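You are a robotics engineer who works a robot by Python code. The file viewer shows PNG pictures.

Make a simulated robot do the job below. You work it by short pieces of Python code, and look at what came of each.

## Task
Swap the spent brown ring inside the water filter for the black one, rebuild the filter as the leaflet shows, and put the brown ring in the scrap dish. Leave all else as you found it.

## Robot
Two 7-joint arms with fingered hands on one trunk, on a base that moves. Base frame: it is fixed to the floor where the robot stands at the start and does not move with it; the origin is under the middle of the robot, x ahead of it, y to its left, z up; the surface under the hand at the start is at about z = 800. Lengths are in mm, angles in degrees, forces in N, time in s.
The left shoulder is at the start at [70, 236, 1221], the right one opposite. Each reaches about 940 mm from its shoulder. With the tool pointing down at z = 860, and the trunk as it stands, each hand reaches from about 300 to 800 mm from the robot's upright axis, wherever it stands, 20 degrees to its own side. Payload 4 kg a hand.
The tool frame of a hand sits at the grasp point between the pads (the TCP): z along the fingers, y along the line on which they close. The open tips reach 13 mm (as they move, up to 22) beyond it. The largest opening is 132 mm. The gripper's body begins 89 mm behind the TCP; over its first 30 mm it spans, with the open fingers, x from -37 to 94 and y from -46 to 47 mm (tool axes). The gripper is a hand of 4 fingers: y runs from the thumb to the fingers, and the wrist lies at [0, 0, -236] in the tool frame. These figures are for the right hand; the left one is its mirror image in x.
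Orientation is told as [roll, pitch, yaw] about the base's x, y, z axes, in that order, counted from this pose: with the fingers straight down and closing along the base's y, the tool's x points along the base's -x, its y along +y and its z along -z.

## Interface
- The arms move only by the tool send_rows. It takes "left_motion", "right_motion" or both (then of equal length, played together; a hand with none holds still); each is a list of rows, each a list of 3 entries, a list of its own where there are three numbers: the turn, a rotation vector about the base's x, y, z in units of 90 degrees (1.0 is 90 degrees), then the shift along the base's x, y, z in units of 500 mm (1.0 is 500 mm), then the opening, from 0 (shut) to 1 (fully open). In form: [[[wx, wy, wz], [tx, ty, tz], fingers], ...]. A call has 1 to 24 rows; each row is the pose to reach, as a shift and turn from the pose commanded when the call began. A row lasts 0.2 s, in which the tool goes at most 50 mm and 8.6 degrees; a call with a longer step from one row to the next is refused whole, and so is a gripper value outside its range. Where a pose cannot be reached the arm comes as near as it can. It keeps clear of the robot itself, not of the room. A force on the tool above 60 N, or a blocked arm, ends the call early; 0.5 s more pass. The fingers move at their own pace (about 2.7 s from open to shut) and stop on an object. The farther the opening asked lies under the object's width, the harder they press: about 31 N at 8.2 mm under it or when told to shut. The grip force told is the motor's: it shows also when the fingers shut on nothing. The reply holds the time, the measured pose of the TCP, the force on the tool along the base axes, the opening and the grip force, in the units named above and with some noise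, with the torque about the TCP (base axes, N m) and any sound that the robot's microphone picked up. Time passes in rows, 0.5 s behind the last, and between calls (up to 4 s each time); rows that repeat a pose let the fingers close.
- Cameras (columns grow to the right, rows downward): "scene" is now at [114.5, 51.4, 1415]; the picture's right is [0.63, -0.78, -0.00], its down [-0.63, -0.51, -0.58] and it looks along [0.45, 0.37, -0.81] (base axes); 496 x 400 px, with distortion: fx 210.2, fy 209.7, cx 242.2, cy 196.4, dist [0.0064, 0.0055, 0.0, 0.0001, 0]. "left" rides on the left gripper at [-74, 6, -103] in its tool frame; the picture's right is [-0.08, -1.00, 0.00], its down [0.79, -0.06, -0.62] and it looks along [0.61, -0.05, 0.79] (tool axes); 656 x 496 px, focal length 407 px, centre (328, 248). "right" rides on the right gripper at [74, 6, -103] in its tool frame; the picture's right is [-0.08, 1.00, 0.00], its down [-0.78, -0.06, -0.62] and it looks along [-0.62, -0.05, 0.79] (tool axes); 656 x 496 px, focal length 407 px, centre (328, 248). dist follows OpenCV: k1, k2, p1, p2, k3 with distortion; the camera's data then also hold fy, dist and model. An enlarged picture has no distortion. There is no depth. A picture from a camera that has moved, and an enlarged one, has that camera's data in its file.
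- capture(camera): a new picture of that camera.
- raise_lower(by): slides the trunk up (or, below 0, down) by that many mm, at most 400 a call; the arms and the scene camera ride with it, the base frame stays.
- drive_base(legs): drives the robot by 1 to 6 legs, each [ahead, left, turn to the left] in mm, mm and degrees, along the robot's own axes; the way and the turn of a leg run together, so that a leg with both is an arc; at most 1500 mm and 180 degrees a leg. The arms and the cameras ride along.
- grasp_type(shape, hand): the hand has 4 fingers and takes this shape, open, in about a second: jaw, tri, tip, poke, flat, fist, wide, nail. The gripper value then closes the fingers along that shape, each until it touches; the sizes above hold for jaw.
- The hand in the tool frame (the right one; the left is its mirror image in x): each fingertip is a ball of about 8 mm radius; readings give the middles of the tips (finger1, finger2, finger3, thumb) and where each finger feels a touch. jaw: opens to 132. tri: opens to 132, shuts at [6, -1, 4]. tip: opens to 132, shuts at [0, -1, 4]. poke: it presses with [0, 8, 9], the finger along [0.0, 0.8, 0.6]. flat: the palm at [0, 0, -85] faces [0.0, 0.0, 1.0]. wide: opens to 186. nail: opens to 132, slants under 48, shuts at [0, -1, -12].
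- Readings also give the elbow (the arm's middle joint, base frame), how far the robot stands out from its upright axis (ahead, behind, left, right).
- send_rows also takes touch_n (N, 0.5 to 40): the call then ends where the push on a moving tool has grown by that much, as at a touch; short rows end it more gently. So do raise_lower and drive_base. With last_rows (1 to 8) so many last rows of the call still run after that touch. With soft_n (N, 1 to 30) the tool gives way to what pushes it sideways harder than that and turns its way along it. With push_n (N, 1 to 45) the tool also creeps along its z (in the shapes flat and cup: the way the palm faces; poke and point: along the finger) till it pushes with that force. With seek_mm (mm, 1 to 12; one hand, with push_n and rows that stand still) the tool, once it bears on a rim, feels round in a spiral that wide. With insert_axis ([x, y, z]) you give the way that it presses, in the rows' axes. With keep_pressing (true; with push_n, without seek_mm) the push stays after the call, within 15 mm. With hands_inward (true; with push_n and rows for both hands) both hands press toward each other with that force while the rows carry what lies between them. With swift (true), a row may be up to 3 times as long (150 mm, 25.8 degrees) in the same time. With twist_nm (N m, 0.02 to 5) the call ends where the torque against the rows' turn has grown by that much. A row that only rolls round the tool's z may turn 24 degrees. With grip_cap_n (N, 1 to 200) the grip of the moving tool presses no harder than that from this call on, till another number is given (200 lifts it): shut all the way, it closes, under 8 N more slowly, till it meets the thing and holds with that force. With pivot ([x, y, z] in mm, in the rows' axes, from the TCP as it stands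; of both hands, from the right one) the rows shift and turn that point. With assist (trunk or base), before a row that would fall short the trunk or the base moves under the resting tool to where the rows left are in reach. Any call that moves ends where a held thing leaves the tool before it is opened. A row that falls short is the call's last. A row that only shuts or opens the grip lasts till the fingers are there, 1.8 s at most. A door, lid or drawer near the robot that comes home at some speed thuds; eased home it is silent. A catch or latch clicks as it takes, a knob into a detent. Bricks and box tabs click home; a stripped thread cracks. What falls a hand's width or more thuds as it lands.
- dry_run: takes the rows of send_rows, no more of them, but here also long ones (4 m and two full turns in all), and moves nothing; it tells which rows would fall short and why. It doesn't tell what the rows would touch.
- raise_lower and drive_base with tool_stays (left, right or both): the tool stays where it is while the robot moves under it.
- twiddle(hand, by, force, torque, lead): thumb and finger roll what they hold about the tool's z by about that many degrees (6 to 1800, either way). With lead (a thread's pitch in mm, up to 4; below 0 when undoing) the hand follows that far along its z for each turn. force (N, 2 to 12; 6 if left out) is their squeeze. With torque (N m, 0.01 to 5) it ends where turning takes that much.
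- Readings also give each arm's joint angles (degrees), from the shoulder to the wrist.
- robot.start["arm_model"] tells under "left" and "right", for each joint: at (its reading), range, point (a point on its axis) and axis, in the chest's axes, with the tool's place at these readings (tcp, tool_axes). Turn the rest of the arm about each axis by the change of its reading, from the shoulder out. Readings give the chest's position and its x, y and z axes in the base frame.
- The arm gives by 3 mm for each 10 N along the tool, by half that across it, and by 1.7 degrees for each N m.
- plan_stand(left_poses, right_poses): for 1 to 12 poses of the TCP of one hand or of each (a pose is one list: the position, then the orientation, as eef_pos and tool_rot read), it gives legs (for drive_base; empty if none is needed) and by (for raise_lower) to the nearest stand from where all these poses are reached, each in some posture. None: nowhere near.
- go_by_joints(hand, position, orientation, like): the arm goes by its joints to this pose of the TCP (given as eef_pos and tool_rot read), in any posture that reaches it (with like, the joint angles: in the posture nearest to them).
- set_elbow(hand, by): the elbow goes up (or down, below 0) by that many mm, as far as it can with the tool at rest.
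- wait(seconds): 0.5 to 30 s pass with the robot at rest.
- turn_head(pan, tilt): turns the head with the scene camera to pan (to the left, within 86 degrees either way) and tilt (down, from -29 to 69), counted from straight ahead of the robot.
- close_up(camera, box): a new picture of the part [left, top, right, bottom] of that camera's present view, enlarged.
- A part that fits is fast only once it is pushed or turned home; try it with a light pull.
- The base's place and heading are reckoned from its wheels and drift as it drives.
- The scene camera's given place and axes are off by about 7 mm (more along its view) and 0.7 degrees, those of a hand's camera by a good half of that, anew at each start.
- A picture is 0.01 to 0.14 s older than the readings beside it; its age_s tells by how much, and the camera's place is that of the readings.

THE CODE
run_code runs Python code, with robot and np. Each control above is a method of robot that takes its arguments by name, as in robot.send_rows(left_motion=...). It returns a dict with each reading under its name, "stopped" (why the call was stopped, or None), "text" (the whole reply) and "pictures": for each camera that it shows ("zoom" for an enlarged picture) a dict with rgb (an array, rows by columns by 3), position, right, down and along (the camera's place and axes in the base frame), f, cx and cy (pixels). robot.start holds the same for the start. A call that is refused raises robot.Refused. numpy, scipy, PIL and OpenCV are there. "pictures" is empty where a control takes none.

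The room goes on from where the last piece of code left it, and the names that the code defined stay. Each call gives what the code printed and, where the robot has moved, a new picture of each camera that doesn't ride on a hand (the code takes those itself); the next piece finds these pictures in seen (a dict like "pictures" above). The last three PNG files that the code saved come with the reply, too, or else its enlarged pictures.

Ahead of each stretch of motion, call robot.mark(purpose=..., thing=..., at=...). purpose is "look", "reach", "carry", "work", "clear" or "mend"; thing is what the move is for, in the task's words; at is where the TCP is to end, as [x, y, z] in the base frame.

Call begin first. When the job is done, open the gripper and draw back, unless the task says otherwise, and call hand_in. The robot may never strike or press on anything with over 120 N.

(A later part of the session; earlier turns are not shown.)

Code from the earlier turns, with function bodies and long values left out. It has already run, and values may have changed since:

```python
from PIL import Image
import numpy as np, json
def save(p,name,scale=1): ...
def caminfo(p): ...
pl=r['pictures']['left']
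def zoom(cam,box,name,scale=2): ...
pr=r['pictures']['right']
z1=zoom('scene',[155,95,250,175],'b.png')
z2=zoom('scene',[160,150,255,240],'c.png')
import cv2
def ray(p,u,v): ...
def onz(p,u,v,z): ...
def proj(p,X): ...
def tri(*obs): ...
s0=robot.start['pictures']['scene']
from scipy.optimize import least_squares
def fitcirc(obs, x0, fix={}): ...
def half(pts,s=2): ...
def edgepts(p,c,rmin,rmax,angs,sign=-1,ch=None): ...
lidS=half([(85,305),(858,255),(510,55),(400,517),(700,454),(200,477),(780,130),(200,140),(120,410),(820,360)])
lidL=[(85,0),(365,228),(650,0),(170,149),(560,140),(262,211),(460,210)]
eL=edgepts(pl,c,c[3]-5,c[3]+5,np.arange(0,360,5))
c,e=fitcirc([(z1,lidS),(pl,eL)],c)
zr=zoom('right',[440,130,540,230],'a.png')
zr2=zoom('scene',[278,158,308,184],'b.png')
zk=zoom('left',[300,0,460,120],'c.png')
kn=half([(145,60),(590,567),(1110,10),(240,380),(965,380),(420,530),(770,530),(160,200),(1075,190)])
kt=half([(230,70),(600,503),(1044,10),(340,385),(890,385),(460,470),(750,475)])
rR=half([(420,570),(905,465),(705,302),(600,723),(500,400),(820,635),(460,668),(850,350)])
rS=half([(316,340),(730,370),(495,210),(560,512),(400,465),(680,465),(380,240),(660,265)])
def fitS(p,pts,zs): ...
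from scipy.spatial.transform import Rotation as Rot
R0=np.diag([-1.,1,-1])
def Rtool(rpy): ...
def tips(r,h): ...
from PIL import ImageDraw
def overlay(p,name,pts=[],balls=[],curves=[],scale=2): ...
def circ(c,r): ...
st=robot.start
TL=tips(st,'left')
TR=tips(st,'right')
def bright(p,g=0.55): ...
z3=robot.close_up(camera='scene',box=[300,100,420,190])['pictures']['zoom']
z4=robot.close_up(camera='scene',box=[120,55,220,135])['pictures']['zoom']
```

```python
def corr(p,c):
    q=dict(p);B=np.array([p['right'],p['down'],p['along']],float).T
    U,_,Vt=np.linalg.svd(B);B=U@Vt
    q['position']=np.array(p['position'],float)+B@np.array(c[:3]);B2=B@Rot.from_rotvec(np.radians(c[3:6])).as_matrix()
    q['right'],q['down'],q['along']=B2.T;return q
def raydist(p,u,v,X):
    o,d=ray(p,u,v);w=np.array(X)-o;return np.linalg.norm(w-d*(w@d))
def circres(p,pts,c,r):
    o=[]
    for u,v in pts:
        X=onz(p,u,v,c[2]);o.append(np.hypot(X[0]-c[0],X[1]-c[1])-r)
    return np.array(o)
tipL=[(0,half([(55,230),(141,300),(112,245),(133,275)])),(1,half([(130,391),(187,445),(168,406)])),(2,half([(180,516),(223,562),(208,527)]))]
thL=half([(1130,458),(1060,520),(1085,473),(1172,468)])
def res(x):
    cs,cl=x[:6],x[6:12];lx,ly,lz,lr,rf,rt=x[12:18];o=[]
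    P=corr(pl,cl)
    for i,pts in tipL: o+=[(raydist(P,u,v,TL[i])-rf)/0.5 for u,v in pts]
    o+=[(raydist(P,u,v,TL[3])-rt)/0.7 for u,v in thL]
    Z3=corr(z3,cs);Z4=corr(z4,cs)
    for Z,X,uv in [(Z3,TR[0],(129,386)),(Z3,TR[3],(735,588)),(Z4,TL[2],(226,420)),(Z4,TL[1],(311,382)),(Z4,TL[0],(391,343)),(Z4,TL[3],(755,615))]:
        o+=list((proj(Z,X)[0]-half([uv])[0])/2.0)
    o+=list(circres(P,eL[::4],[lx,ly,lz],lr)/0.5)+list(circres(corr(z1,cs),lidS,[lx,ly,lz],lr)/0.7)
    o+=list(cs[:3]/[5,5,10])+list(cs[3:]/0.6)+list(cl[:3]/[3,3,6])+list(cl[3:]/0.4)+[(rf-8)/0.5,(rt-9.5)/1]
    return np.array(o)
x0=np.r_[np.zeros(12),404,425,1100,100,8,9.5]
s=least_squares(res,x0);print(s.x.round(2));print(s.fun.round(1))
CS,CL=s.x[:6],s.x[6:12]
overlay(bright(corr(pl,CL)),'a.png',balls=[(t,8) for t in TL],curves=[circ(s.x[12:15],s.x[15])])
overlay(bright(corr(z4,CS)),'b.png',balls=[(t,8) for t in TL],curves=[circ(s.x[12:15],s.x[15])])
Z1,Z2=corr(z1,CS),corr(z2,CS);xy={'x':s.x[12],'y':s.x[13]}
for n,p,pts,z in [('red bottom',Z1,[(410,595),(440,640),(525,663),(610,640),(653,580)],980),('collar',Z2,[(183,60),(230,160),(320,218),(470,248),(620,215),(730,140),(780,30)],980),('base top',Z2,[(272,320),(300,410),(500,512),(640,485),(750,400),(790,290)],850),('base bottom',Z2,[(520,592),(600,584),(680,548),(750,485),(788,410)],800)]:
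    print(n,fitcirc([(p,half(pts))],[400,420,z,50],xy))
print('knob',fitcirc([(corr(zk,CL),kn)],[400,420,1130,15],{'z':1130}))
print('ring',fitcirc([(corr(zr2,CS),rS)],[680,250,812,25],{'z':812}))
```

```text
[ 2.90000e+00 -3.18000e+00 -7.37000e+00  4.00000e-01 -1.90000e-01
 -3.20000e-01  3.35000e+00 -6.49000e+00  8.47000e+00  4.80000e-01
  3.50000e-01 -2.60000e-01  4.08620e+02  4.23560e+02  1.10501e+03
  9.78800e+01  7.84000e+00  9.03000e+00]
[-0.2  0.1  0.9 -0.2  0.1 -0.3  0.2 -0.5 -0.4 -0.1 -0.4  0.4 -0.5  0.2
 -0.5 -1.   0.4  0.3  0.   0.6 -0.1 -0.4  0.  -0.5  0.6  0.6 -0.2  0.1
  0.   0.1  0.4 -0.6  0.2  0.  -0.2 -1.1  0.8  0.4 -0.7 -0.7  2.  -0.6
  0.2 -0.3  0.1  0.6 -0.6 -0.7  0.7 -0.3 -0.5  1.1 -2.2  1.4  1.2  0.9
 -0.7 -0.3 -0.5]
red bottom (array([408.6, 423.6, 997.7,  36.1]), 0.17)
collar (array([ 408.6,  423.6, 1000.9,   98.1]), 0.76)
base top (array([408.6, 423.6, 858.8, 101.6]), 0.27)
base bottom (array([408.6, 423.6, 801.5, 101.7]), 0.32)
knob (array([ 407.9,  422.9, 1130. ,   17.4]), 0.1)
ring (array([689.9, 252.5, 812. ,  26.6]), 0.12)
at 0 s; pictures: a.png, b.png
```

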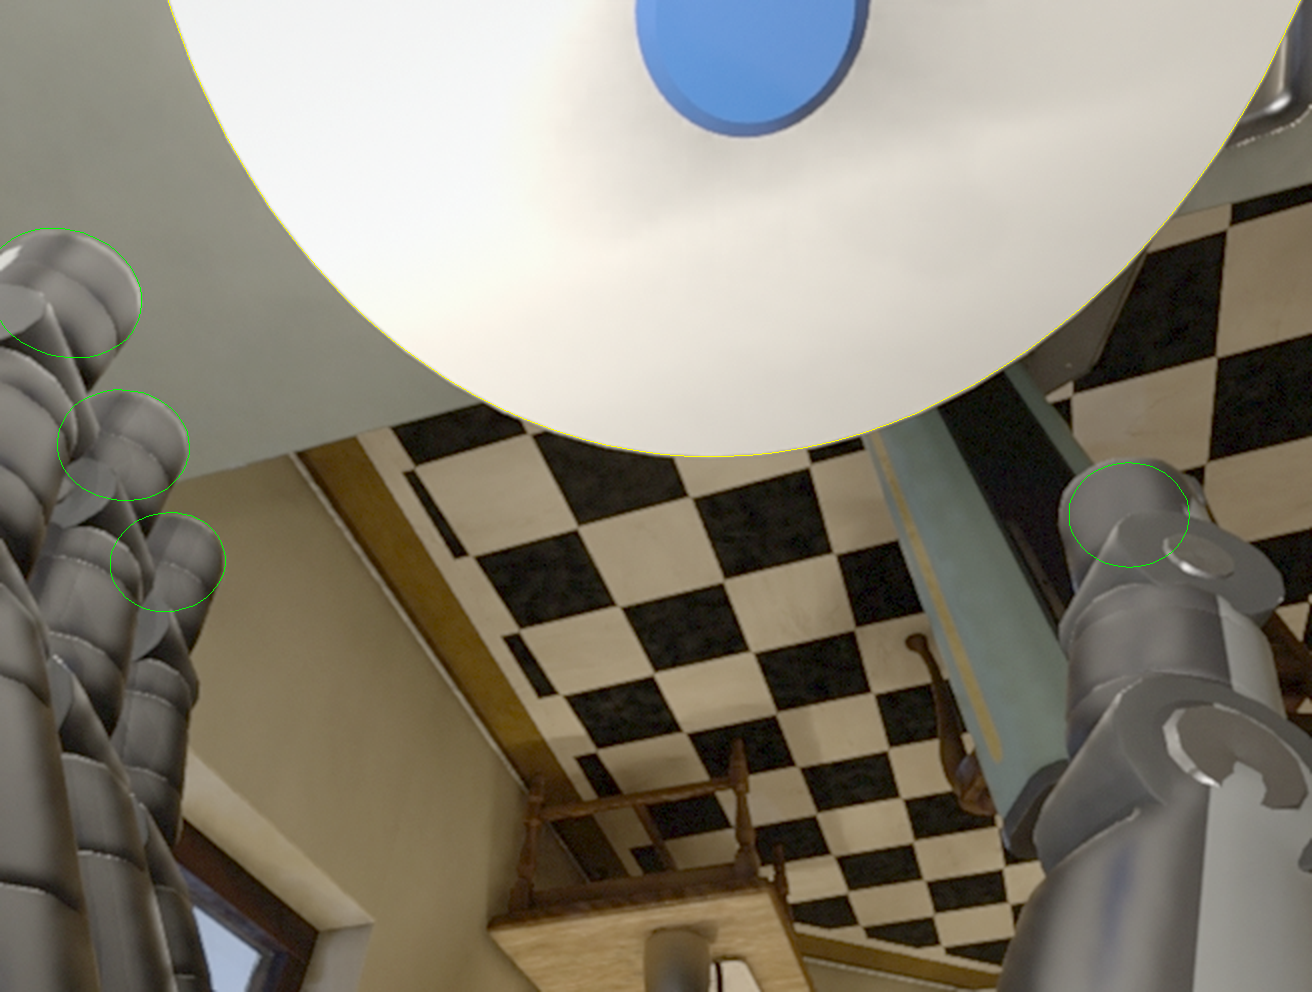

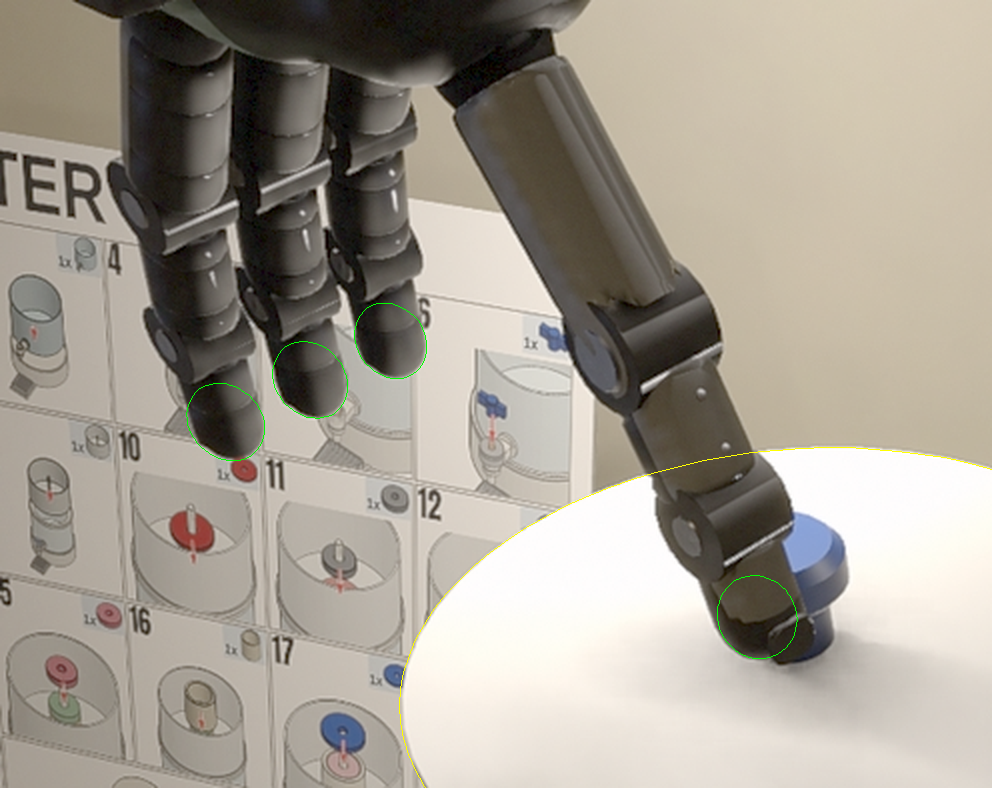

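```python
def ortho(p,z,x0,x1,y0,y1,res=1.0):
    xs=np.arange(x1,x0,-res);ys=np.arange(y1,y0,-res)
    X,Y=np.meshgrid(xs,ys,indexing='ij');P=np.stack([X.ravel(),Y.ravel(),np.full(X.size,z)],-1)
    uv=proj(p,P).reshape(X.shape+(2,)).astype(np.float32)
    w=((P-np.array(p['position']))@np.array(p['along'])).reshape(X.shape);uv[w<=0]=-100
    return cv2.remap(p['rgb'],uv[...,0],uv[...,1],cv2.INTER_CUBIC)
def grid(im,x0,x1,y0,y1,res,step):
    im=Image.fromarray(im);d=ImageDraw.Draw(im)
    for x in np.arange(np.ceil(x0/step)*step,x1,step): d.line([0,(x1-x)/res,im.width,(x1-x)/res],fill=(255,255,0));d.text((2,(x1-x)/res),str(int(x)))
    for y in np.arange(np.ceil(y0/step)*step,y1,step): d.line([(y1-y)/res,0,(y1-y)/res,im.height],fill=(255,255,0));d.text(((y1-y)/res+2,2),str(int(y)))
    return im
B=(-100,950,-200,1100)
grid(ortho(bright(corr(s0,CS)),801,*B),*B,1,100).save('a.png')
grid(ortho(bright(corr(pl,CL)),801,*B),*B,1,100).save('b.png')
zk2=corr(robot.close_up(camera='scene',box=[188,102,214,126])['pictures']['zoom'],CS)
C=np.array([408.2,423.2])
overlay(bright(zk2),'c.png',curves=[circ([*C,1130],17.4),circ([*C,1120],18.5),circ([*C,1105],10),circ([*C,1134],14.5)])
```

```text
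at 0 s; pictures: a.png, b.png, c.png
```

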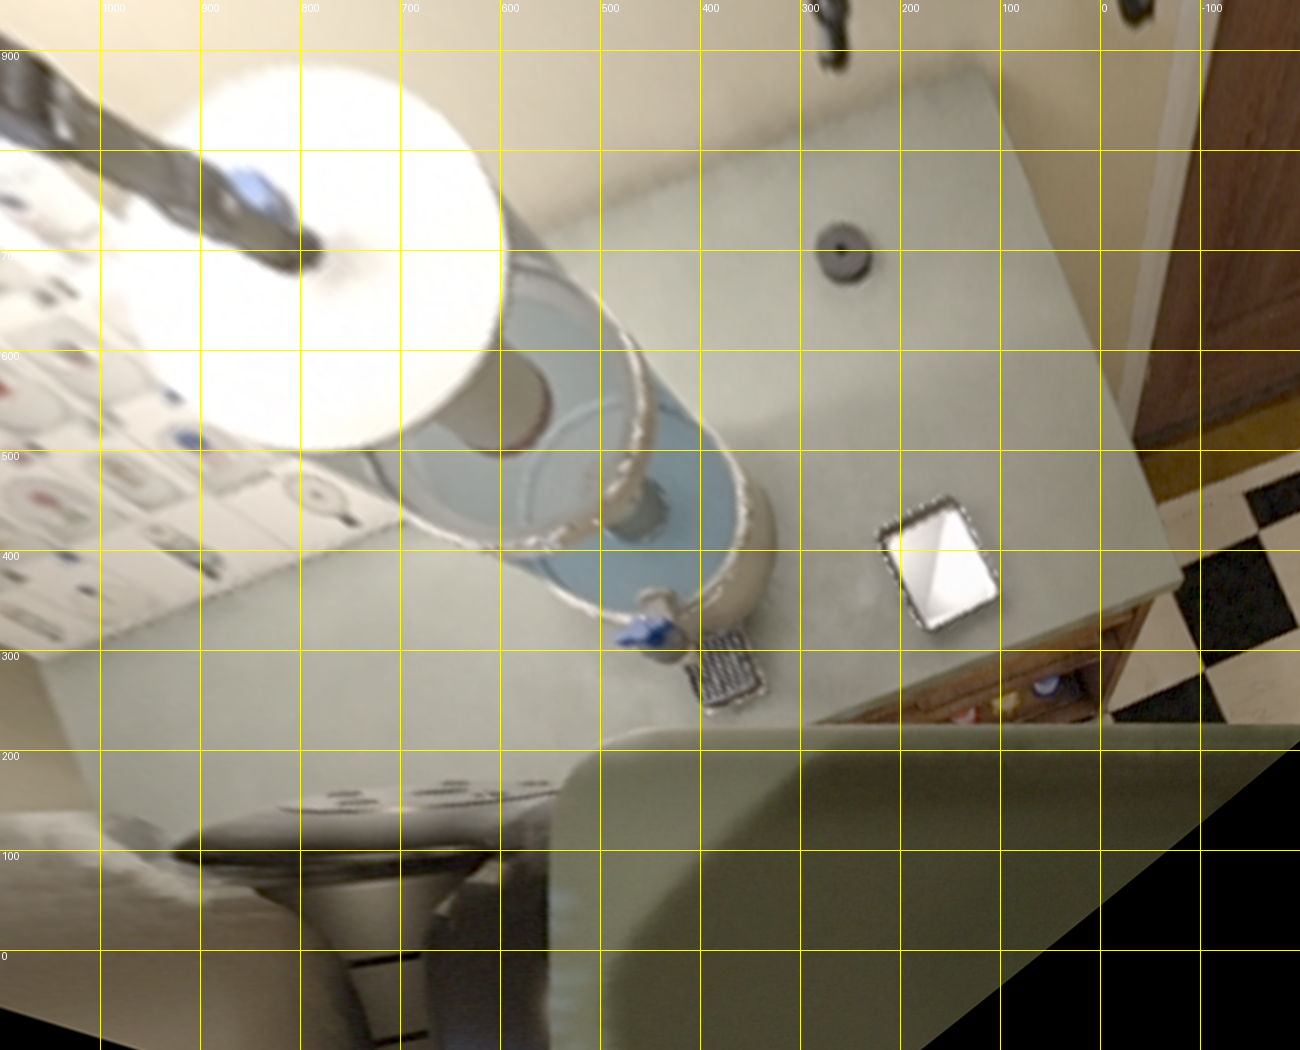

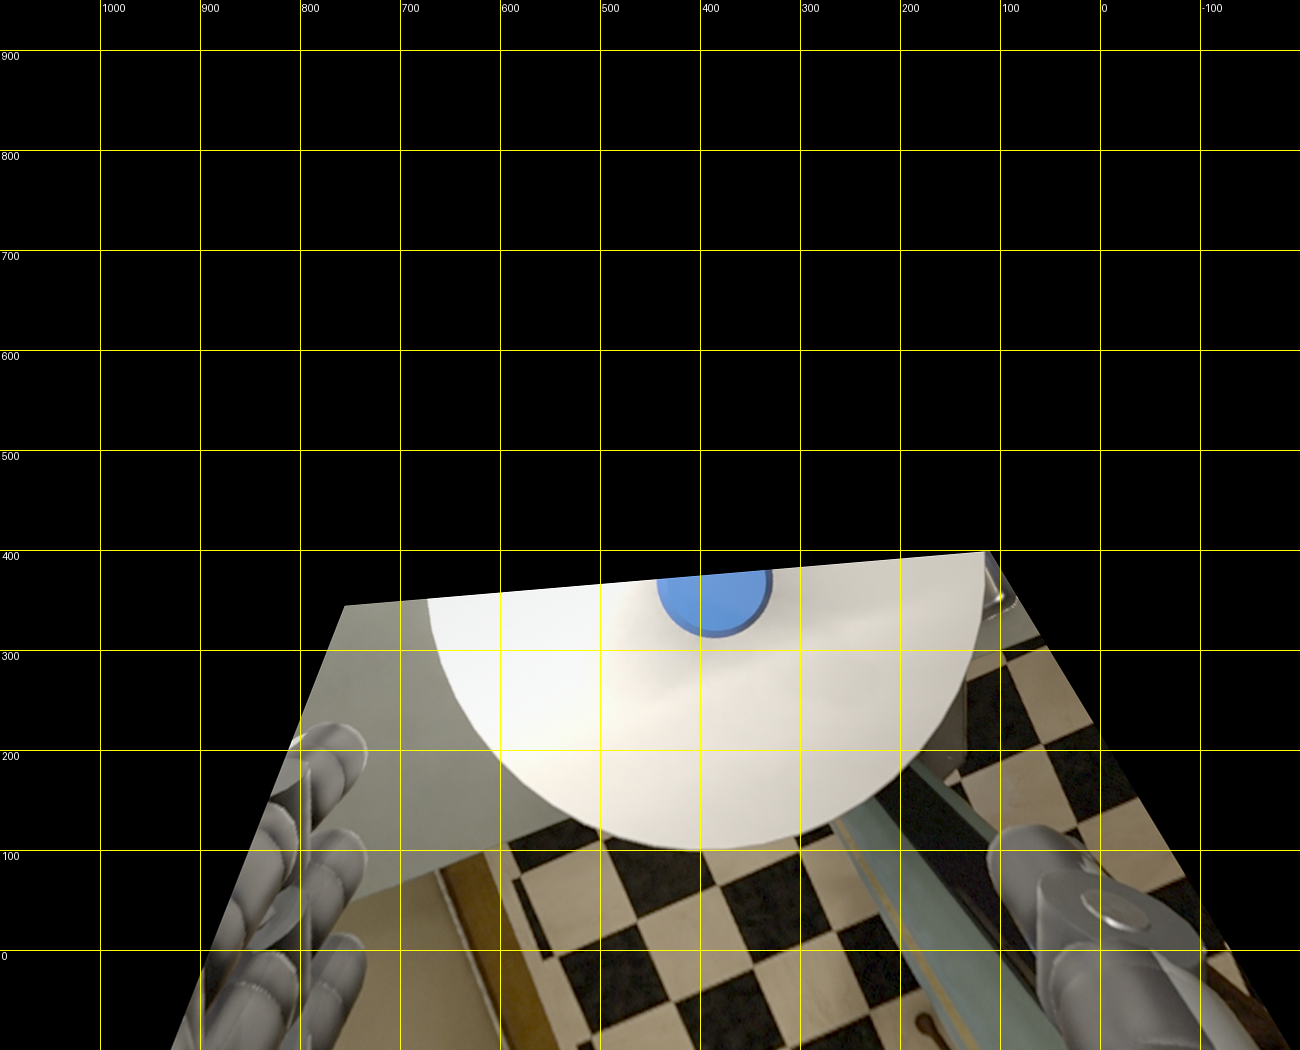

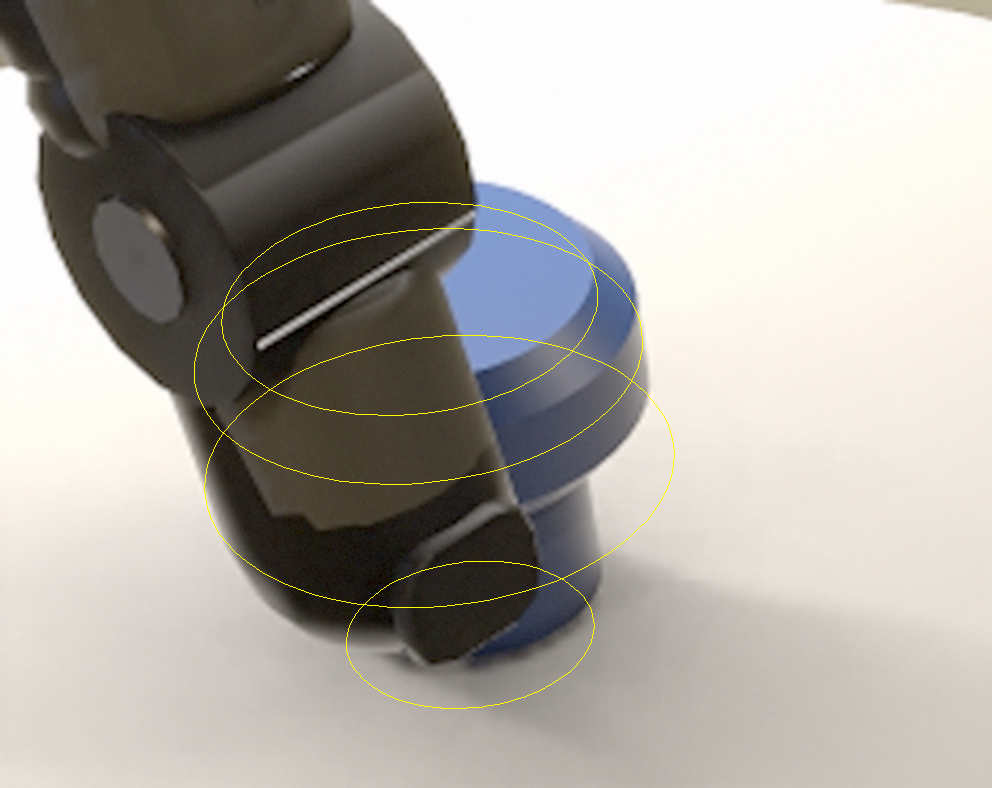

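```python
AM=robot.start['arm_model']
def fk(h,q):
    m=AM[h];R=np.eye(3);t=np.zeros(3);pts=[]
    for i in range(7):
        a=np.array(m['axis'][i]);a/=np.linalg.norm(a);p=np.array(m['point'][i]);pts.append(R@p+t)
        Ri=Rot.from_rotvec(a*np.radians(q[i]-m['at'][i])).as_matrix();t=R@(p-Ri@p)+t;R=R@Ri
    return R@np.array(m['tcp'])+t,R@np.array(m['tool_axes']).T,pts
def ik(h,pos,yaw,dz=0,q0=None):
    m=AM[h];lo,hi=np.array(m['range']).T;mid=(lo+hi)/2;w=(hi-lo)/2
    P=np.array(pos)-np.array([6,3.5,1216.5+dz]);Rt=Rtool([0,0,yaw])
    def f(q):
        p,R,_=fk(h,q);return np.r_[(p-P),200*Rot.from_matrix(R@Rt.T).as_rotvec(),1.0*((q-mid)/w)**4]
    s=least_squares(f,np.clip(q0 if q0 is not None else m['at'],lo+.1,hi-.1),bounds=(lo,hi));return s.x.round(0),round(float(np.linalg.norm(s.fun[:6])),1),(fk(h,s.x)[2][3]+[6,3.5,1216.5+dz]).round(0)
for dz in (0,100,160):
    print('dz',dz)
    for P in [(408,423,1180),(408,423,1027),(235,680,1150),(235,680,835),(520,230,1180),(520,230,812),(690,252,812),(690,252,1000),(380,160,820),(380,160,1130)]:
        print('  ',P,*ik('left',P,0,dz))
```

```text
dz 0
   (408, 423, 1180) [  -0.  142.    9.  110.  -72.   51. -147.] 0.0 [ 104.  445. 1495.]
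   (408, 423, 1027) [ -10.  129.    5.  122.  -62.   29. -136.] 0.0 [ 141.  504. 1431.]
   (235, 680, 1150) [  15.  147.  -46.  101.  -53.   46. -172.] 47.8 [  21.  444. 1493.]
   (235, 680, 835) [ -32.  131.  -58.  102.    6.   23. -157.] 0.0 [ 196.  514. 1388.]
   (520, 230, 1180) [ -35.  147.   56.   96.  -84.   43. -127.] 9.8 [ 262.  404. 1458.]
   (520, 230, 812) [ -66.  147.   36.  106.  -43.    8. -112.] 15.9 [ 358.  410. 1318.]
   (690, 252, 812) [ -66.  147.   32.   88.  -31.   15. -122.] 82.2 [ 358.  412. 1316.]
   (690, 252, 1000) [ -66.  147.   62.   74.  -71.   21. -138.] 41.3 [ 358.  402. 1330.]
   (380, 160, 820) [-66. 147.  42. 131. -47.  -5. -93.] 18.6 [ 358.  408. 1320.]
   (380, 160, 1130) [-28. 144.  62. 129. -68.  45. -91.] 0.0 [ 224.  417. 1475.]
dz 100
   (408, 423, 1180) [  -5.  133.    6.  119.  -66.   36. -138.] 0.0 [ 124.  488. 1554.]
   (408, 423, 1027) [ -24.  123.    6.  122.  -56.   15. -135.] 0.0 [ 180.  524. 1483.]
   (235, 680, 1150) [   3.  147.  -58.  104.  -28.   45. -172.] 2.5 [  74.  448. 1595.]
   (235, 680, 835) [ -44.  118.  -43.   93.    0.   17. -160.] 0.0 [ 189.  553. 1405.]
   (520, 230, 1180) [ -41.  147.   49.  104.  -71.   36. -118.] 0.0 [ 285.  406. 1536.]
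   (520, 230, 812) [ -66.  147.   20.  109.  -21.    1. -114.] 75.5 [ 356.  417. 1413.]
   (690, 252, 812) [ -66.  147.   22.   94.  -17.    8. -119.] 138.9 [ 356.  416. 1413.]
   (690, 252, 1000) [ -66.  147.   45.   82.  -49.   21. -128.] 52.9 [ 359.  407. 1422.]
   (380, 160, 820) [ -66.  147.   22.  128.  -23.  -10. -106.] 74.4 [ 356.  416. 1413.]
   (380, 160, 1130) [-42. 143.  61. 135. -65.  28. -85.] 0.0 [ 281.  422. 1527.]
dz 160
   (408, 423, 1180) [ -11.  129.    5.  122.  -62.   28. -136.] 0.0 [ 143.  506. 1588.]
   (408, 423, 1027) [ -36.  122.    8.  120.  -50.    8. -135.] 0.0 [ 208.  528. 1514.]
   (235, 680, 1150) [  -1.  142.  -60.  106.  -22.   38. -170.] 0.0 [  90.  471. 1635.]
   (235, 680, 835) [ -53.  106.  -25.   85.  -11.   15. -168.] 0.0 [ 157.  574. 1405.]
   (520, 230, 1180) [ -47.  145.   49.  107.  -67.   29. -115.] 0.0 [ 305.  415. 1566.]
   (520, 230, 812) [ -66.  147.   15.  111.  -14.   -1. -116.] 122.6 [ 355.  419. 1471.]
   (690, 252, 812) [ -66.  147.   17.   97.  -13.    5. -119.] 181.9 [ 355.  418. 1472.]
   (690, 252, 1000) [ -66.  147.   36.   86.  -36.   17. -123.] 70.7 [ 358.  410. 1478.]
   (380, 160, 820) [ -66.  147.   15.  126.  -15.  -10. -111.] 120.1 [ 355.  419. 1471.]
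   (380, 160, 1130) [-51. 145.  58. 136. -63.  17. -85.] 0.0 [ 313.  416. 1555.]
at 0 s; pictures: none, as the robot has not moved
```

```python
rng=np.random.default_rng(0)
for dz in (0,100,160):
    print('dz',dz)
    for P in [(408,423,1180),(408,423,1027),(235,680,1150),(235,680,835),(520,230,1180),(520,230,812),(690,252,812),(690,252,1000),(380,160,820),(380,160,1130)]:
        print('  ',P,*ik('left',P,0,dz,[100,30,-90,100,-60,30,-120]))
for h in ('left',):
    P=[[408,423,1180,0,0,0],[408,423,1027,0,0,0],[235,680,835,0,0,0],[690,252,812,0,0,0],[380,160,820,0,0,0],[520,230,812,0,0,0]]
    print(robot.plan_stand(left_poses=P)['text'])
r=robot.dry_run(left_motion=[[[0,0,0],[(408-351.3)/500,(423-435.5)/500,0],1],[[0,0,0],[(520-351.3)/500,(230-435.5)/500,0],1],[[0,0,0],[(520-351.3)/500,(230-435.5)/500,(812-1176)/500],1],[[0,0,0],[(690-351.3)/500,(252-435.5)/500,(812-1176)/500],1]]);print(r['text'])
```

```text
dz 0
   (408, 423, 1180) [ 170.   51. -147.  115.  -84.   37. -136.] 59.7 [ 139.  497. 1440.]
   (408, 423, 1027) [ 154.   66. -147.  119.  -84.   21. -138.] 13.9 [ 166.  546. 1350.]
   (235, 680, 1150) [ 170.   35. -147.  144.  -84.   35. -111.] 324.5 [ 149.  424. 1502.]
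   (235, 680, 835) [ -32.  131.  -58.  102.    6.   23. -157.] 0.0 [ 196.  514. 1388.]
   (520, 230, 1180) [ 151.   25. -138.   96.  -73.   52. -125.] 0.0 [ 247.  365. 1491.]
   (520, 230, 812) [  98.   39. -119.  100.  -65.    2. -120.] 0.0 [ 361.  432. 1243.]
   (690, 252, 812) [  93.   15. -128.   45.  -63.   27. -144.] 0.0 [ 416.  301. 1215.]
   (690, 252, 1000) [ 115.   13. -139.   54.  -69.   45. -142.] 0.0 [ 393.  297. 1342.]
   (380, 160, 820) [ 100.   35. -120.  128.  -65.   -8.  -91.] 0.0 [ 371.  415. 1254.]
   (380, 160, 1130) [ 150.   37. -116.  129.  -70.   44.  -91.] 0.0 [ 232.  421. 1467.]
dz 100
   (408, 423, 1180) [ 159.   60. -147.  117.  -84.   28. -137.] 31.2 [ 165.  528. 1486.]
   (408, 423, 1027) [ 130.   76. -132.  119.  -83.    7. -140.] 0.0 [ 167.  568. 1370.]
   (235, 680, 1150) [   3.  147.  -58.  104.  -28.   45. -172.] 2.5 [  74.  448. 1595.]
   (235, 680, 835) [ -44.  118.  -43.   93.    0.   17. -160.] 0.0 [ 189.  553. 1405.]
   (520, 230, 1180) [ 139.   33. -131.  104.  -71.   36. -118.] 0.0 [ 286.  406. 1535.]
   (520, 230, 812) [  81.   37. -113.   89.  -62.   -6. -128.] 0.0 [ 364.  421. 1262.]
   (690, 252, 812) [  79.    6. -136.   26.  -54.   35. -144.] 0.0 [ 410.  253. 1231.]
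   (690, 252, 1000) [ 104.   16. -131.   53.  -67.   33. -142.] 0.0 [ 408.  311. 1379.]
   (380, 160, 820) [  81.   35. -116.  116.  -64.  -20. -102.] 0.0 [ 366.  415. 1256.]
   (380, 160, 1130) [ 136.   38. -117.  135.  -67.   28.  -86.] 0.0 [ 286.  426. 1519.]
dz 160
   (408, 423, 1180) [ 154.   67. -147.  119.  -84.   21. -138.] 11.5 [ 165.  548. 1505.]
   (408, 423, 1027) [ 111.   77. -122.  117.  -78.   -1. -142.] 0.0 [ 175.  570. 1400.]
   (235, 680, 1150) [  -1.  142.  -60.  106.  -22.   38. -170.] 0.0 [  90.  471. 1635.]
   (235, 680, 835) [  90.   85. -147.   80.  -39.    5. -172.] 45.9 [ 120.  581. 1352.]
   (520, 230, 1180) [ 131.   36. -128.  107.  -70.   28. -115.] 0.0 [ 308.  420. 1558.]
   (520, 230, 812) [  73.   34. -110.   81.  -58.   -9. -134.] 0.0 [ 360.  407. 1277.]
   (690, 252, 812) [  70.    2. -147.   15.  -42.   42. -135.] 6.5 [ 392.  231. 1236.]
   (690, 252, 1000) [  96.   16. -129.   48.  -65.   29. -143.] 0.0 [ 414.  307. 1396.]
   (380, 160, 820) [  69.   35. -111.  107.  -62.  -26. -111.] 0.0 [ 349.  414. 1259.]
   (380, 160, 1130) [ 127.   37. -118.  136.  -66.   17.  -85.] 0.0 [ 318.  422. 1542.]
legs: [[0.0, 0.0, -15.0]]
by: 0.0
left hand would fall short: row 2, 3, 4 (row 2: joint 2, 5 at its end (1 is at the shoulder); short by 24.0 mm and 1.0 degrees; another posture of the arm reaches the last pose; with assist the robot looks for a place from which the rows are in reach)
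left fingertips at the last pose, as now bent (base frame): [[712.0, 326.0, 808.0], [689.0, 326.0, 808.0], [666.0, 326.0, 808.0], [689.0, 176.0, 809.0]]
at 0 s; pictures: scene
```

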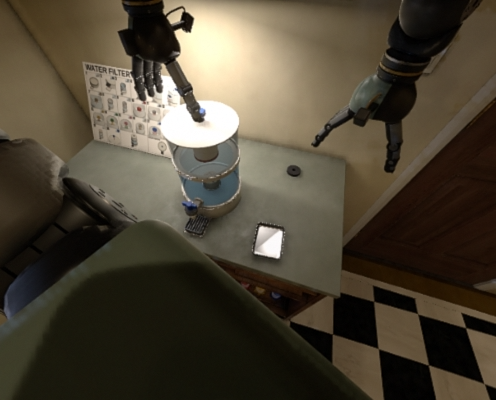

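```python
zb=corr(robot.close_up(camera='left',box=[400,60,656,440])['pictures']['zoom'],CL);save(bright(zb,0.45),'a.png',2)
zt=corr(robot.close_up(camera='scene',box=[200,230,400,400])['pictures']['zoom'],CS);save(bright(zt,0.5),'b.png',2)
def ikb(h,pos,yaw,stand,q0):
    x,y,th,dz=stand;c,s_=np.cos(np.radians(th)),np.sin(np.radians(th));d=np.array(pos[:2])-[x,y]
    return ik(h,[c*d[0]+s_*d[1],-s_*d[0]+c*d[1],pos[2]],yaw-th,dz,q0)
for stand in [(-50,130,21,0),(-50,130,21,60),(-60,160,15,40),(-70,200,21,40)]:
    print(stand)
    for P in [(408,423,1190),(408,423,1027),(520,230,1180),(520,230,812),(690,252,812),(380,160,820),(380,160,1130)]:
        print('  R',P,*ikb('right',P,30,stand,[110,10,-110,80,-70,30,72]))
    for P in [(408,423,1170),(408,423,1027),(235,680,1150),(235,680,835)]:
        print('  L',P,*ikb('left',P,30,stand,None))
```

```text
(-50, 130, 21, 0)
  R (408, 423, 1190) [ 145.  -19. -133.   63.  -53.   73.   77.] 0.0 [ 273.  -99. 1467.]
  R (408, 423, 1027) [ 124.  -13. -120.   72.  -64.   43.   77.] 0.0 [ 357. -131. 1391.]
  R (520, 230, 1180) [ 144.    8. -135.   80.  -69.   58.   52.] 0.0 [ 294. -259. 1485.]
  R (520, 230, 812) [  96.   18. -118.   84.  -64.    9.   57.] 0.0 [ 410. -318. 1241.]
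  R (690, 252, 812) [  87.   -6. -147.   21.  -55.   48.   37.] 8.3 [ 415. -182. 1174.]
  R (380, 160, 820) [ 100.   29. -120.  120.  -64.   -4.   79.] 0.0 [ 388. -378. 1258.]
  R (380, 160, 1130) [ 147.   29. -117.  121.  -68.   44.   79.] 0.0 [ 254. -381. 1476.]
  L (408, 423, 1170) [ -50.  147.   79.  100.  -84.   33. -102.] 43.6 [ 312.  400. 1412.]
  L (408, 423, 1027) [-66. 147.  79. 105. -80.  19. -98.] 28.6 [ 356.  400. 1338.]
  L (235, 680, 1150) [ -13.  141.   16.  104.  -71.   47. -135.] 0.0 [ 163.  447. 1480.]
  L (235, 680, 835) [ -51.  129.   17.  109.  -45.   11. -124.] 0.0 [ 268.  500. 1338.]
(-50, 130, 21, 60)
  R (408, 423, 1190) [ 137.  -16. -125.   67.  -62.   60.   75.] 0.0 [ 308. -114. 1504.]
  R (408, 423, 1027) [ 116.  -12. -118.   73.  -65.   34.   77.] 0.0 [ 379. -134. 1410.]
  R (520, 230, 1180) [ 137.   12. -130.   86.  -68.   48.   57.] 0.0 [ 320. -286. 1517.]
  R (520, 230, 812) [  87.   18. -115.   78.  -64.    3.   52.] 0.0 [ 411. -312. 1248.]
  R (690, 252, 812) [  81.   -6. -147.   19.  -49.   45.   40.] 15.2 [ 408. -182. 1196.]
  R (380, 160, 820) [  89.   29. -118.  114.  -64.  -12.   74.] 0.0 [ 390. -378. 1259.]
  R (380, 160, 1130) [ 139.   31. -117.  125.  -66.   35.   83.] 0.0 [ 286. -387. 1506.]
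  L (408, 423, 1170) [ -58.  147.   81.  102.  -84.   27. -100.] 34.8 [ 336.  400. 1437.]
  L (408, 423, 1027) [-66. 147.  69. 108. -69.  15. -96.] 31.8 [ 358.  401. 1393.]
  L (235, 680, 1150) [ -17.  136.   16.  109.  -67.   39. -130.] 0.0 [ 175.  472. 1514.]
  L (235, 680, 835) [ -61.  133.   16.  105.  -36.    8. -123.] 0.0 [ 299.  486. 1369.]
(-60, 160, 15, 40)
  R (408, 423, 1190) [ 141.  -20. -127.   65.  -58.   66.   73.] 0.0 [ 289.  -94. 1492.]
  R (408, 423, 1027) [ 119.  -15. -118.   71.  -64.   38.   73.] 0.0 [ 366. -115. 1402.]
  R (520, 230, 1180) [ 138.    6. -131.   79.  -67.   53.   51.] 0.0 [ 319. -249. 1503.]
  R (520, 230, 812) [  90.   13. -117.   75.  -64.    7.   49.] 0.0 [ 418. -285. 1243.]
  R (690, 252, 812) [  83.   -9. -147.   19.  -48.   45.   38.] 24.1 [ 407. -162. 1187.]
  R (380, 160, 820) [  93.   26. -119.  113.  -64.   -8.   69.] 0.0 [ 396. -364. 1260.]
  R (380, 160, 1130) [ 141.   28. -117.  121.  -66.   38.   75.] 0.0 [ 284. -371. 1498.]
  L (408, 423, 1170) [-52. 147.  76. 102. -84.  32. -96.] 25.3 [ 318.  400. 1444.]
  L (408, 423, 1027) [-66. 147.  72. 107. -76.  17. -92.] 15.6 [ 357.  401. 1375.]
  L (235, 680, 1150) [  -6.  136.    9.  115.  -68.   41. -126.] 0.0 [ 127.  476. 1505.]
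  L (235, 680, 835) [ -52.  126.   11.  113.  -40.    4. -120.] 0.0 [ 255.  515. 1362.]
(-70, 200, 21, 40)
  R (408, 423, 1190) [ 140.   -4. -123.   79.  -64.   56.   72.] 0.0 [ 305. -183. 1512.]
  R (408, 423, 1027) [ 121.   -0. -119.   87.  -63.   32.   78.] 0.0 [ 379. -206. 1421.]
  R (520, 230, 1180) [ 142.   20. -134.   89.  -71.   48.   49.] 0.0 [ 296. -330. 1507.]
  R (520, 230, 812) [  90.   28. -116.   85.  -64.    2.   48.] 0.0 [ 392. -375. 1246.]
  R (690, 252, 812) [  83.   -0. -147.   19.  -52.   47.   32.] 5.8 [ 414. -217. 1188.]
  R (380, 160, 820) [  92.   42. -118.  120.  -66.  -12.   66.] 0.0 [ 348. -448. 1252.]
  R (380, 160, 1130) [ 147.   41. -122.  128.  -71.   37.   72.] 0.0 [ 240. -442. 1481.]
  L (408, 423, 1170) [-60. 147.  87. 106. -79.  26. -92.] 67.2 [ 340.  399. 1412.]
  L (408, 423, 1027) [-66. 147.  73. 112. -64.  15. -89.] 64.0 [ 357.  401. 1375.]
  L (235, 680, 1150) [ -19.  138.   28.  114.  -69.   41. -119.] 0.0 [ 185.  458. 1503.]
  L (235, 680, 835) [ -62.  136.   24.  112.  -42.    4. -113.] 0.0 [ 314.  468. 1357.]
at 0 s; pictures: a.png, b.png
```

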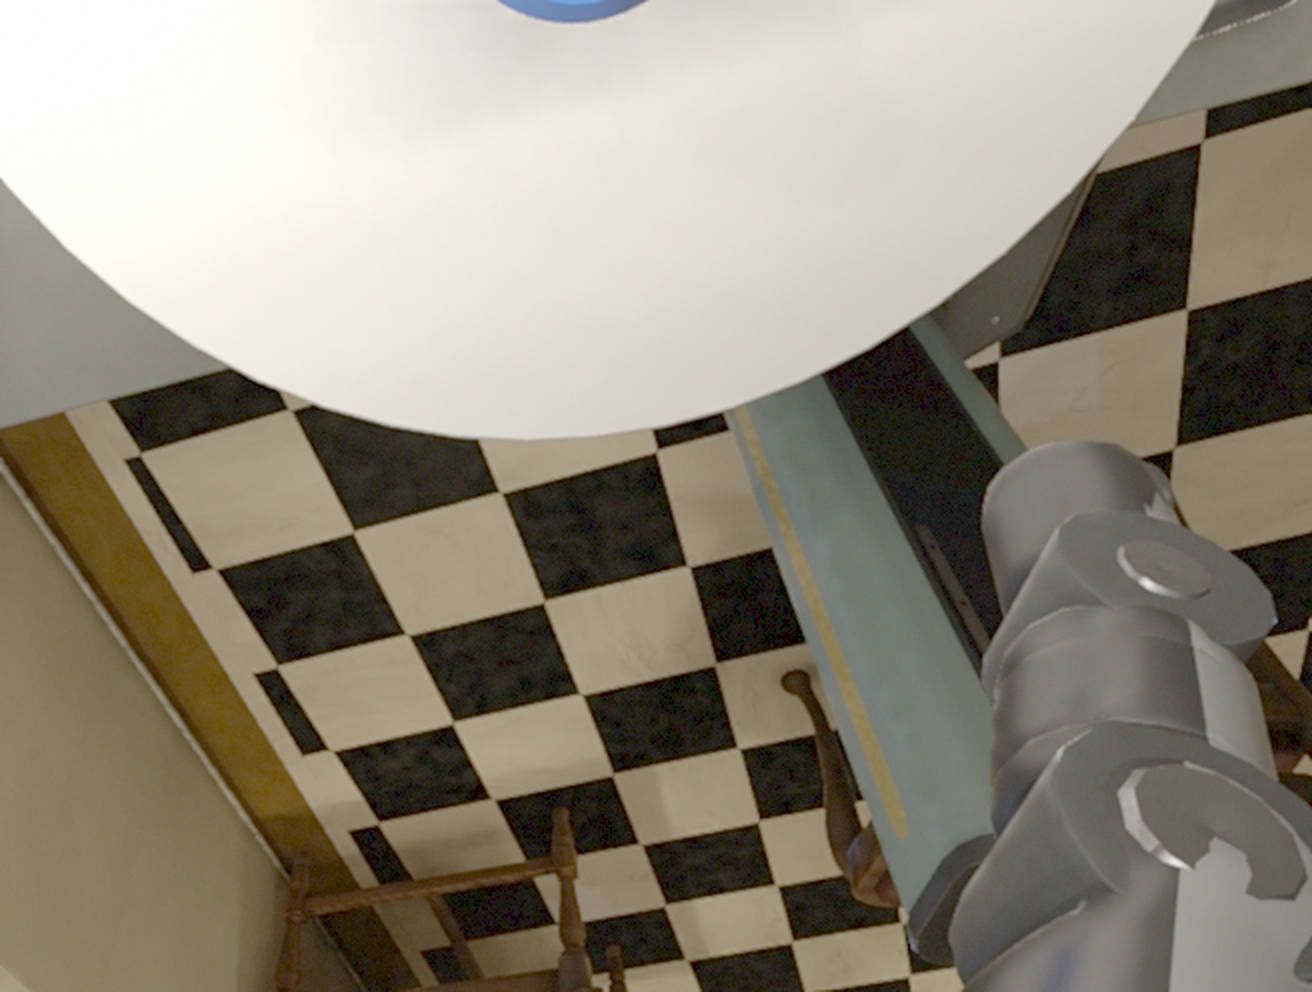

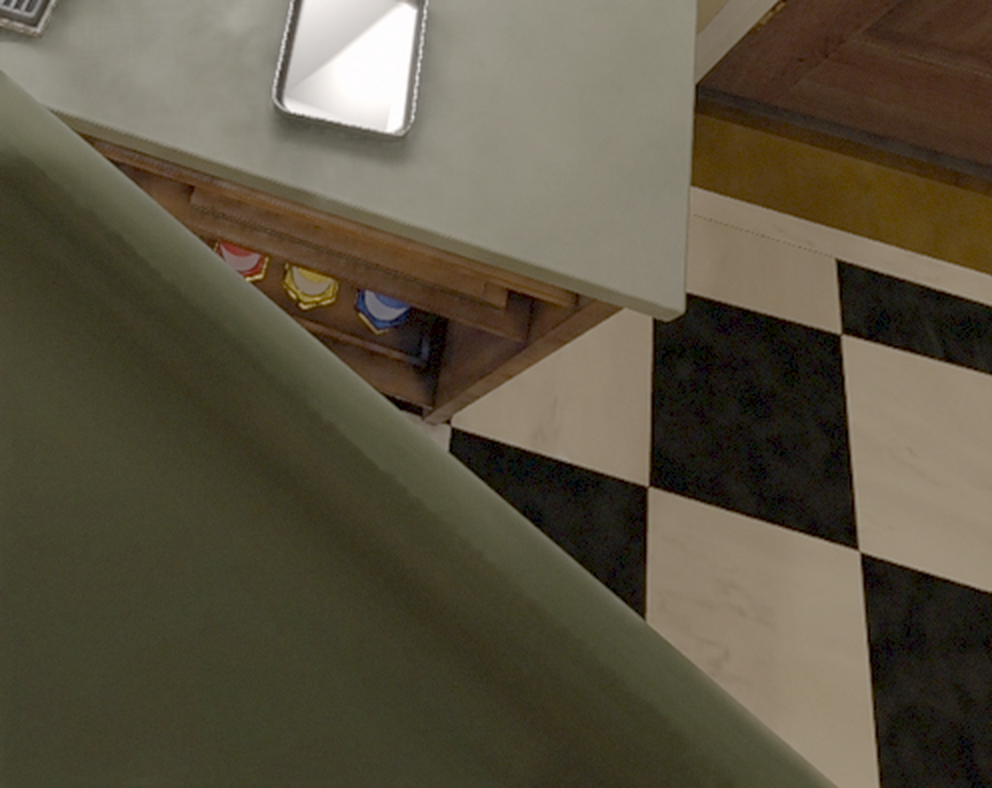

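```python
for z in (150,250,350): print(z,onz(zb,510,167,z).round(0),onz(zb,548,86,z).round(0),onz(zb,483,180,z).round(0))
print('cab foot',onz(zt,215,212,0).round(0),onz(zt,215,212,0)[:2]@[0.934,0.358])
for stand in [(0,0,-15,0),(0,0,-25,0),(20,-60,-10,0),(35,-90,0,0),(50,-130,0,0)]:
    print(stand)
    for P,yw in [((408,423,1190),20),((408,423,1027),20),((520,230,1180),20),((520,230,812),20),((690,252,812),20),((380,160,820),20),((380,160,1130),20),((250,670,1150),50),((250,670,835),50)]:
        print('  L',P,*ikb('left',P,yw,stand,None))
for stand in [(-30,80,35,0),(-40,100,30,0),(0,0,40,0)]:
    print(stand)
    for P in [(408,423,1190),(408,423,1027),(520,230,1180),(520,230,812),(690,252,812),(380,160,820),(380,160,1130)]:
        print('  R',P,*ikb('right',P,30,stand,[110,10,-110,80,-70,30,72]))
```

```text
150 [-146. -290.  150.] [  54. -291.  150.] [-187. -239.  150.]
250 [ -95. -225.  250.] [  87. -225.  250.] [-132. -179.  250.]
350 [ -44. -160.  350.] [ 120. -160.  350.] [ -77. -118.  350.]
cab foot [381. -63.   0.] 333.84981824299706
(0, 0, -15, 0)
  L (408, 423, 1190) [  23.  146.  -17.  115.  -77.   51. -134.] 0.0 [  -8.  440. 1489.]
  L (408, 423, 1027) [  25.  131.  -33.  129.  -65.   28. -121.] 0.0 [   5.  509. 1425.]
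  L (520, 230, 1180) [ -10.  143.   23.  109.  -73.   50. -102.] 0.0 [ 149.  435. 1494.]
  L (520, 230, 812) [-57. 132.  22. 115. -44.   4. -90.] 0.0 [ 291.  486. 1327.]
  L (690, 252, 812) [-66. 147.  16.  79. -31.  28. -96.] 7.3 [ 355.  418. 1311.]
  L (380, 160, 820) [-61. 137.  30. 139. -48. -12. -65.] 0.0 [ 317.  462. 1324.]
  L (380, 160, 1130) [ -5. 133.  41. 140. -66.  49. -66.] 0.0 [ 117.  475. 1468.]
  L (250, 670, 1150) [  34.  147.  -61.   90.  -80.   44. -156.] 0.0 [ -70.  448. 1455.]
  L (250, 670, 835) [ -14.  124.  -88.  101.   13.   23. -109.] 0.0 [ 113.  541. 1383.]
(0, 0, -25, 0)
  L (408, 423, 1190) [  37.  147.  -32.  117.  -84.   47. -139.] 16.5 [ -77.  439. 1459.]
  L (408, 423, 1027) [  43.  139.  -52.  130.  -69.   27. -127.] 0.0 [ -82.  483. 1409.]
  L (520, 230, 1180) [   7.  141.    5.  115.  -74.   51. -103.] 0.0 [  71.  452. 1492.]
  L (520, 230, 812) [-42. 117.   6. 121. -47.  -0. -93.] 0.0 [ 203.  544. 1319.]
  L (690, 252, 812) [ -60.  132.   13.   85.  -37.   24. -101.] 0.0 [ 293.  491. 1310.]
  L (380, 160, 820) [-66. 112.  37. 144. -64. -17. -68.] 4.5 [ 215.  553. 1255.]
  L (380, 160, 1130) [  4. 121.  39. 144. -84.  53. -68.] 8.3 [  83.  525. 1414.]
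  L (250, 670, 1150) [  33.  147.  -78.   75.  -84.   51. -171.] 20.0 [ -74.  451. 1450.]
  L (250, 670, 835) [ -22.  115. -108.   95.   41.   20.  -98.] 0.0 [ 110.  563. 1334.]
(20, -60, -10, 0)
  L (408, 423, 1190) [  18.  146.  -20.  109.  -76.   51. -144.] 0.0 [  13.  441. 1493.]
  L (408, 423, 1027) [  21.  131.  -33.  122.  -63.   28. -130.] 0.0 [  20.  510. 1428.]
  L (520, 230, 1180) [  -9.  143.   20.  108.  -73.   50. -110.] 0.0 [ 145.  437. 1494.]
  L (520, 230, 812) [-55. 131.  20. 114. -43.   5. -97.] 0.0 [ 283.  492. 1328.]
  L (690, 252, 812) [ -66.  147.   16.   79.  -31.   28. -101.] 9.5 [ 355.  418. 1311.]
  L (380, 160, 820) [-57. 133.  24. 140. -47. -13. -75.] 0.0 [ 293.  484. 1327.]
  L (380, 160, 1130) [  3. 132.  32. 141. -67.  49. -76.] 0.0 [  88.  481. 1466.]
  L (250, 670, 1150) [  16.  146.  -67.   82.  -59.   57. -153.] 0.0 [  10.  457. 1481.]
  L (250, 670, 835) [ -14.  121.  -83.   90.    8.   30. -112.] 0.0 [ 112.  551. 1364.]
(35, -90, 0, 0)
  L (408, 423, 1190) [   5.  144.   -8.  104.  -74.   52. -145.] 0.0 [  76.  444. 1498.]
  L (408, 423, 1027) [   3.  129.  -14.  116.  -62.   30. -132.] 0.0 [  93.  511. 1432.]
  L (520, 230, 1180) [ -19.  146.   31.  102.  -74.   50. -115.] 0.0 [ 197.  414. 1491.]
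  L (520, 230, 812) [ -63.  139.   29.  109.  -45.    8. -101.] 0.0 [ 325.  455. 1319.]
  L (690, 252, 812) [ -66.  147.   25.   83.  -32.   21. -107.] 44.0 [ 357.  414. 1314.]
  L (380, 160, 820) [-61. 138.  31. 136. -48. -10. -81.] 0.0 [ 321.  457. 1324.]
  L (380, 160, 1130) [ -9. 135.  42. 137. -67.  47. -82.] 0.0 [ 134.  468. 1471.]
  L (250, 670, 1150) [   3.  142.  -54.   77.  -55.   61. -150.] 0.0 [  79.  470. 1477.]
  L (250, 670, 835) [ -16.  119.  -60.   85.  -12.   33. -122.] 0.0 [ 128.  554. 1352.]
(50, -130, 0, 0)
  L (408, 423, 1190) [   6.  145.  -14.  100.  -73.   53. -153.] 0.0 [  73.  443. 1498.]
  L (408, 423, 1027) [   5.  130.  -22.  113.  -61.   31. -139.] 0.0 [  81.  511. 1433.]
  L (520, 230, 1180) [ -15.  145.   24.  103.  -74.   50. -120.] 0.0 [ 174.  426. 1492.]
  L (520, 230, 812) [ -59.  134.   23.  110.  -43.    7. -106.] 0.0 [ 303.  476. 1324.]
  L (690, 252, 812) [ -66.  147.   21.   81.  -31.   24. -109.] 30.7 [ 356.  416. 1313.]
  L (380, 160, 820) [-56. 131.  23. 138. -46. -11. -88.] 0.0 [ 286.  489. 1329.]
  L (380, 160, 1130) [  2. 133.  30. 139. -67.  48. -90.] 0.0 [  92.  479. 1468.]
  L (250, 670, 1150) [  -4.  141.  -63.   71.  -36.   68. -143.] 0.0 [ 105.  476. 1469.]
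  L (250, 670, 835) [ -22.  116.  -61.   76.   -6.   38. -121.] 0.0 [ 135.  560. 1332.]
(-30, 80, 35, 0)
  R (408, 423, 1190) [ 143.  -10. -133.   68.  -63.   67.   78.] 0.0 [ 291. -152. 1476.]
  R (408, 423, 1027) [ 124.   -2. -121.   80.  -64.   39.   86.] 0.0 [ 367. -196. 1399.]
  R (520, 230, 1180) [ 149.   20. -136.   91.  -72.   53.   62.] 0.0 [ 265. -333. 1490.]
  R (520, 230, 812) [  97.   33. -118.   96.  -65.    4.   68.] 0.0 [ 380. -398. 1242.]
  R (690, 252, 812) [  91.   17. -122.   42.  -68.   23.   34.] 0.0 [ 412. -312. 1204.]
  R (380, 160, 820) [ 100.   38. -120.  128.  -66.   -8.   92.] 0.0 [ 363. -425. 1251.]
  R (380, 160, 1130) [ 151.   38. -117.  129.  -71.   44.   92.] 0.0 [ 226. -426. 1464.]
(-40, 100, 30, 0)
  R (408, 423, 1190) [ 144.  -13. -133.   66.  -61.   69.   76.] 0.0 [ 287. -133. 1473.]
  R (408, 423, 1027) [ 124.   -5. -121.   78.  -64.   40.   83.] 0.0 [ 365. -175. 1397.]
  R (520, 230, 1180) [ 147.   16. -136.   87.  -71.   55.   58.] 0.0 [ 277. -309. 1489.]
  R (520, 230, 812) [  97.   28. -118.   92.  -65.    6.   64.] 0.0 [ 392. -372. 1242.]
  R (690, 252, 812) [  89.    7. -130.   30.  -66.   34.   31.] 0.0 [ 420. -250. 1190.]
  R (380, 160, 820) [ 100.   35. -120.  125.  -65.   -7.   87.] 0.0 [ 370. -412. 1253.]
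  R (380, 160, 1130) [ 150.   35. -117.  126.  -70.   44.   87.] 0.0 [ 235. -413. 1468.]
(0, 0, 40, 0)
  R (408, 423, 1190) [ 142.  -18. -143.   58.  -50.   77.   91.] 0.0 [ 293. -107. 1455.]
  R (408, 423, 1027) [ 122.  -10. -125.   66.  -65.   45.   86.] 0.0 [ 368. -147. 1380.]
  R (520, 230, 1180) [ 147.   16. -135.   88.  -71.   55.   70.] 0.0 [ 276. -306. 1490.]
  R (520, 230, 812) [  97.   27. -118.   92.  -65.    5.   75.] 0.0 [ 394. -367. 1242.]
  R (690, 252, 812) [  90.   15. -122.   42.  -68.   24.   41.] 0.0 [ 415. -298. 1204.]
  R (380, 160, 820) [ 100.   28. -120.  123.  -64.   -6.  102.] 0.0 [ 389. -375. 1258.]
  R (380, 160, 1130) [ 148.   30. -114.  124.  -68.   44.  102.] 0.0 [ 251. -386. 1475.]
at 0 s; pictures: none, as the robot has not moved
```

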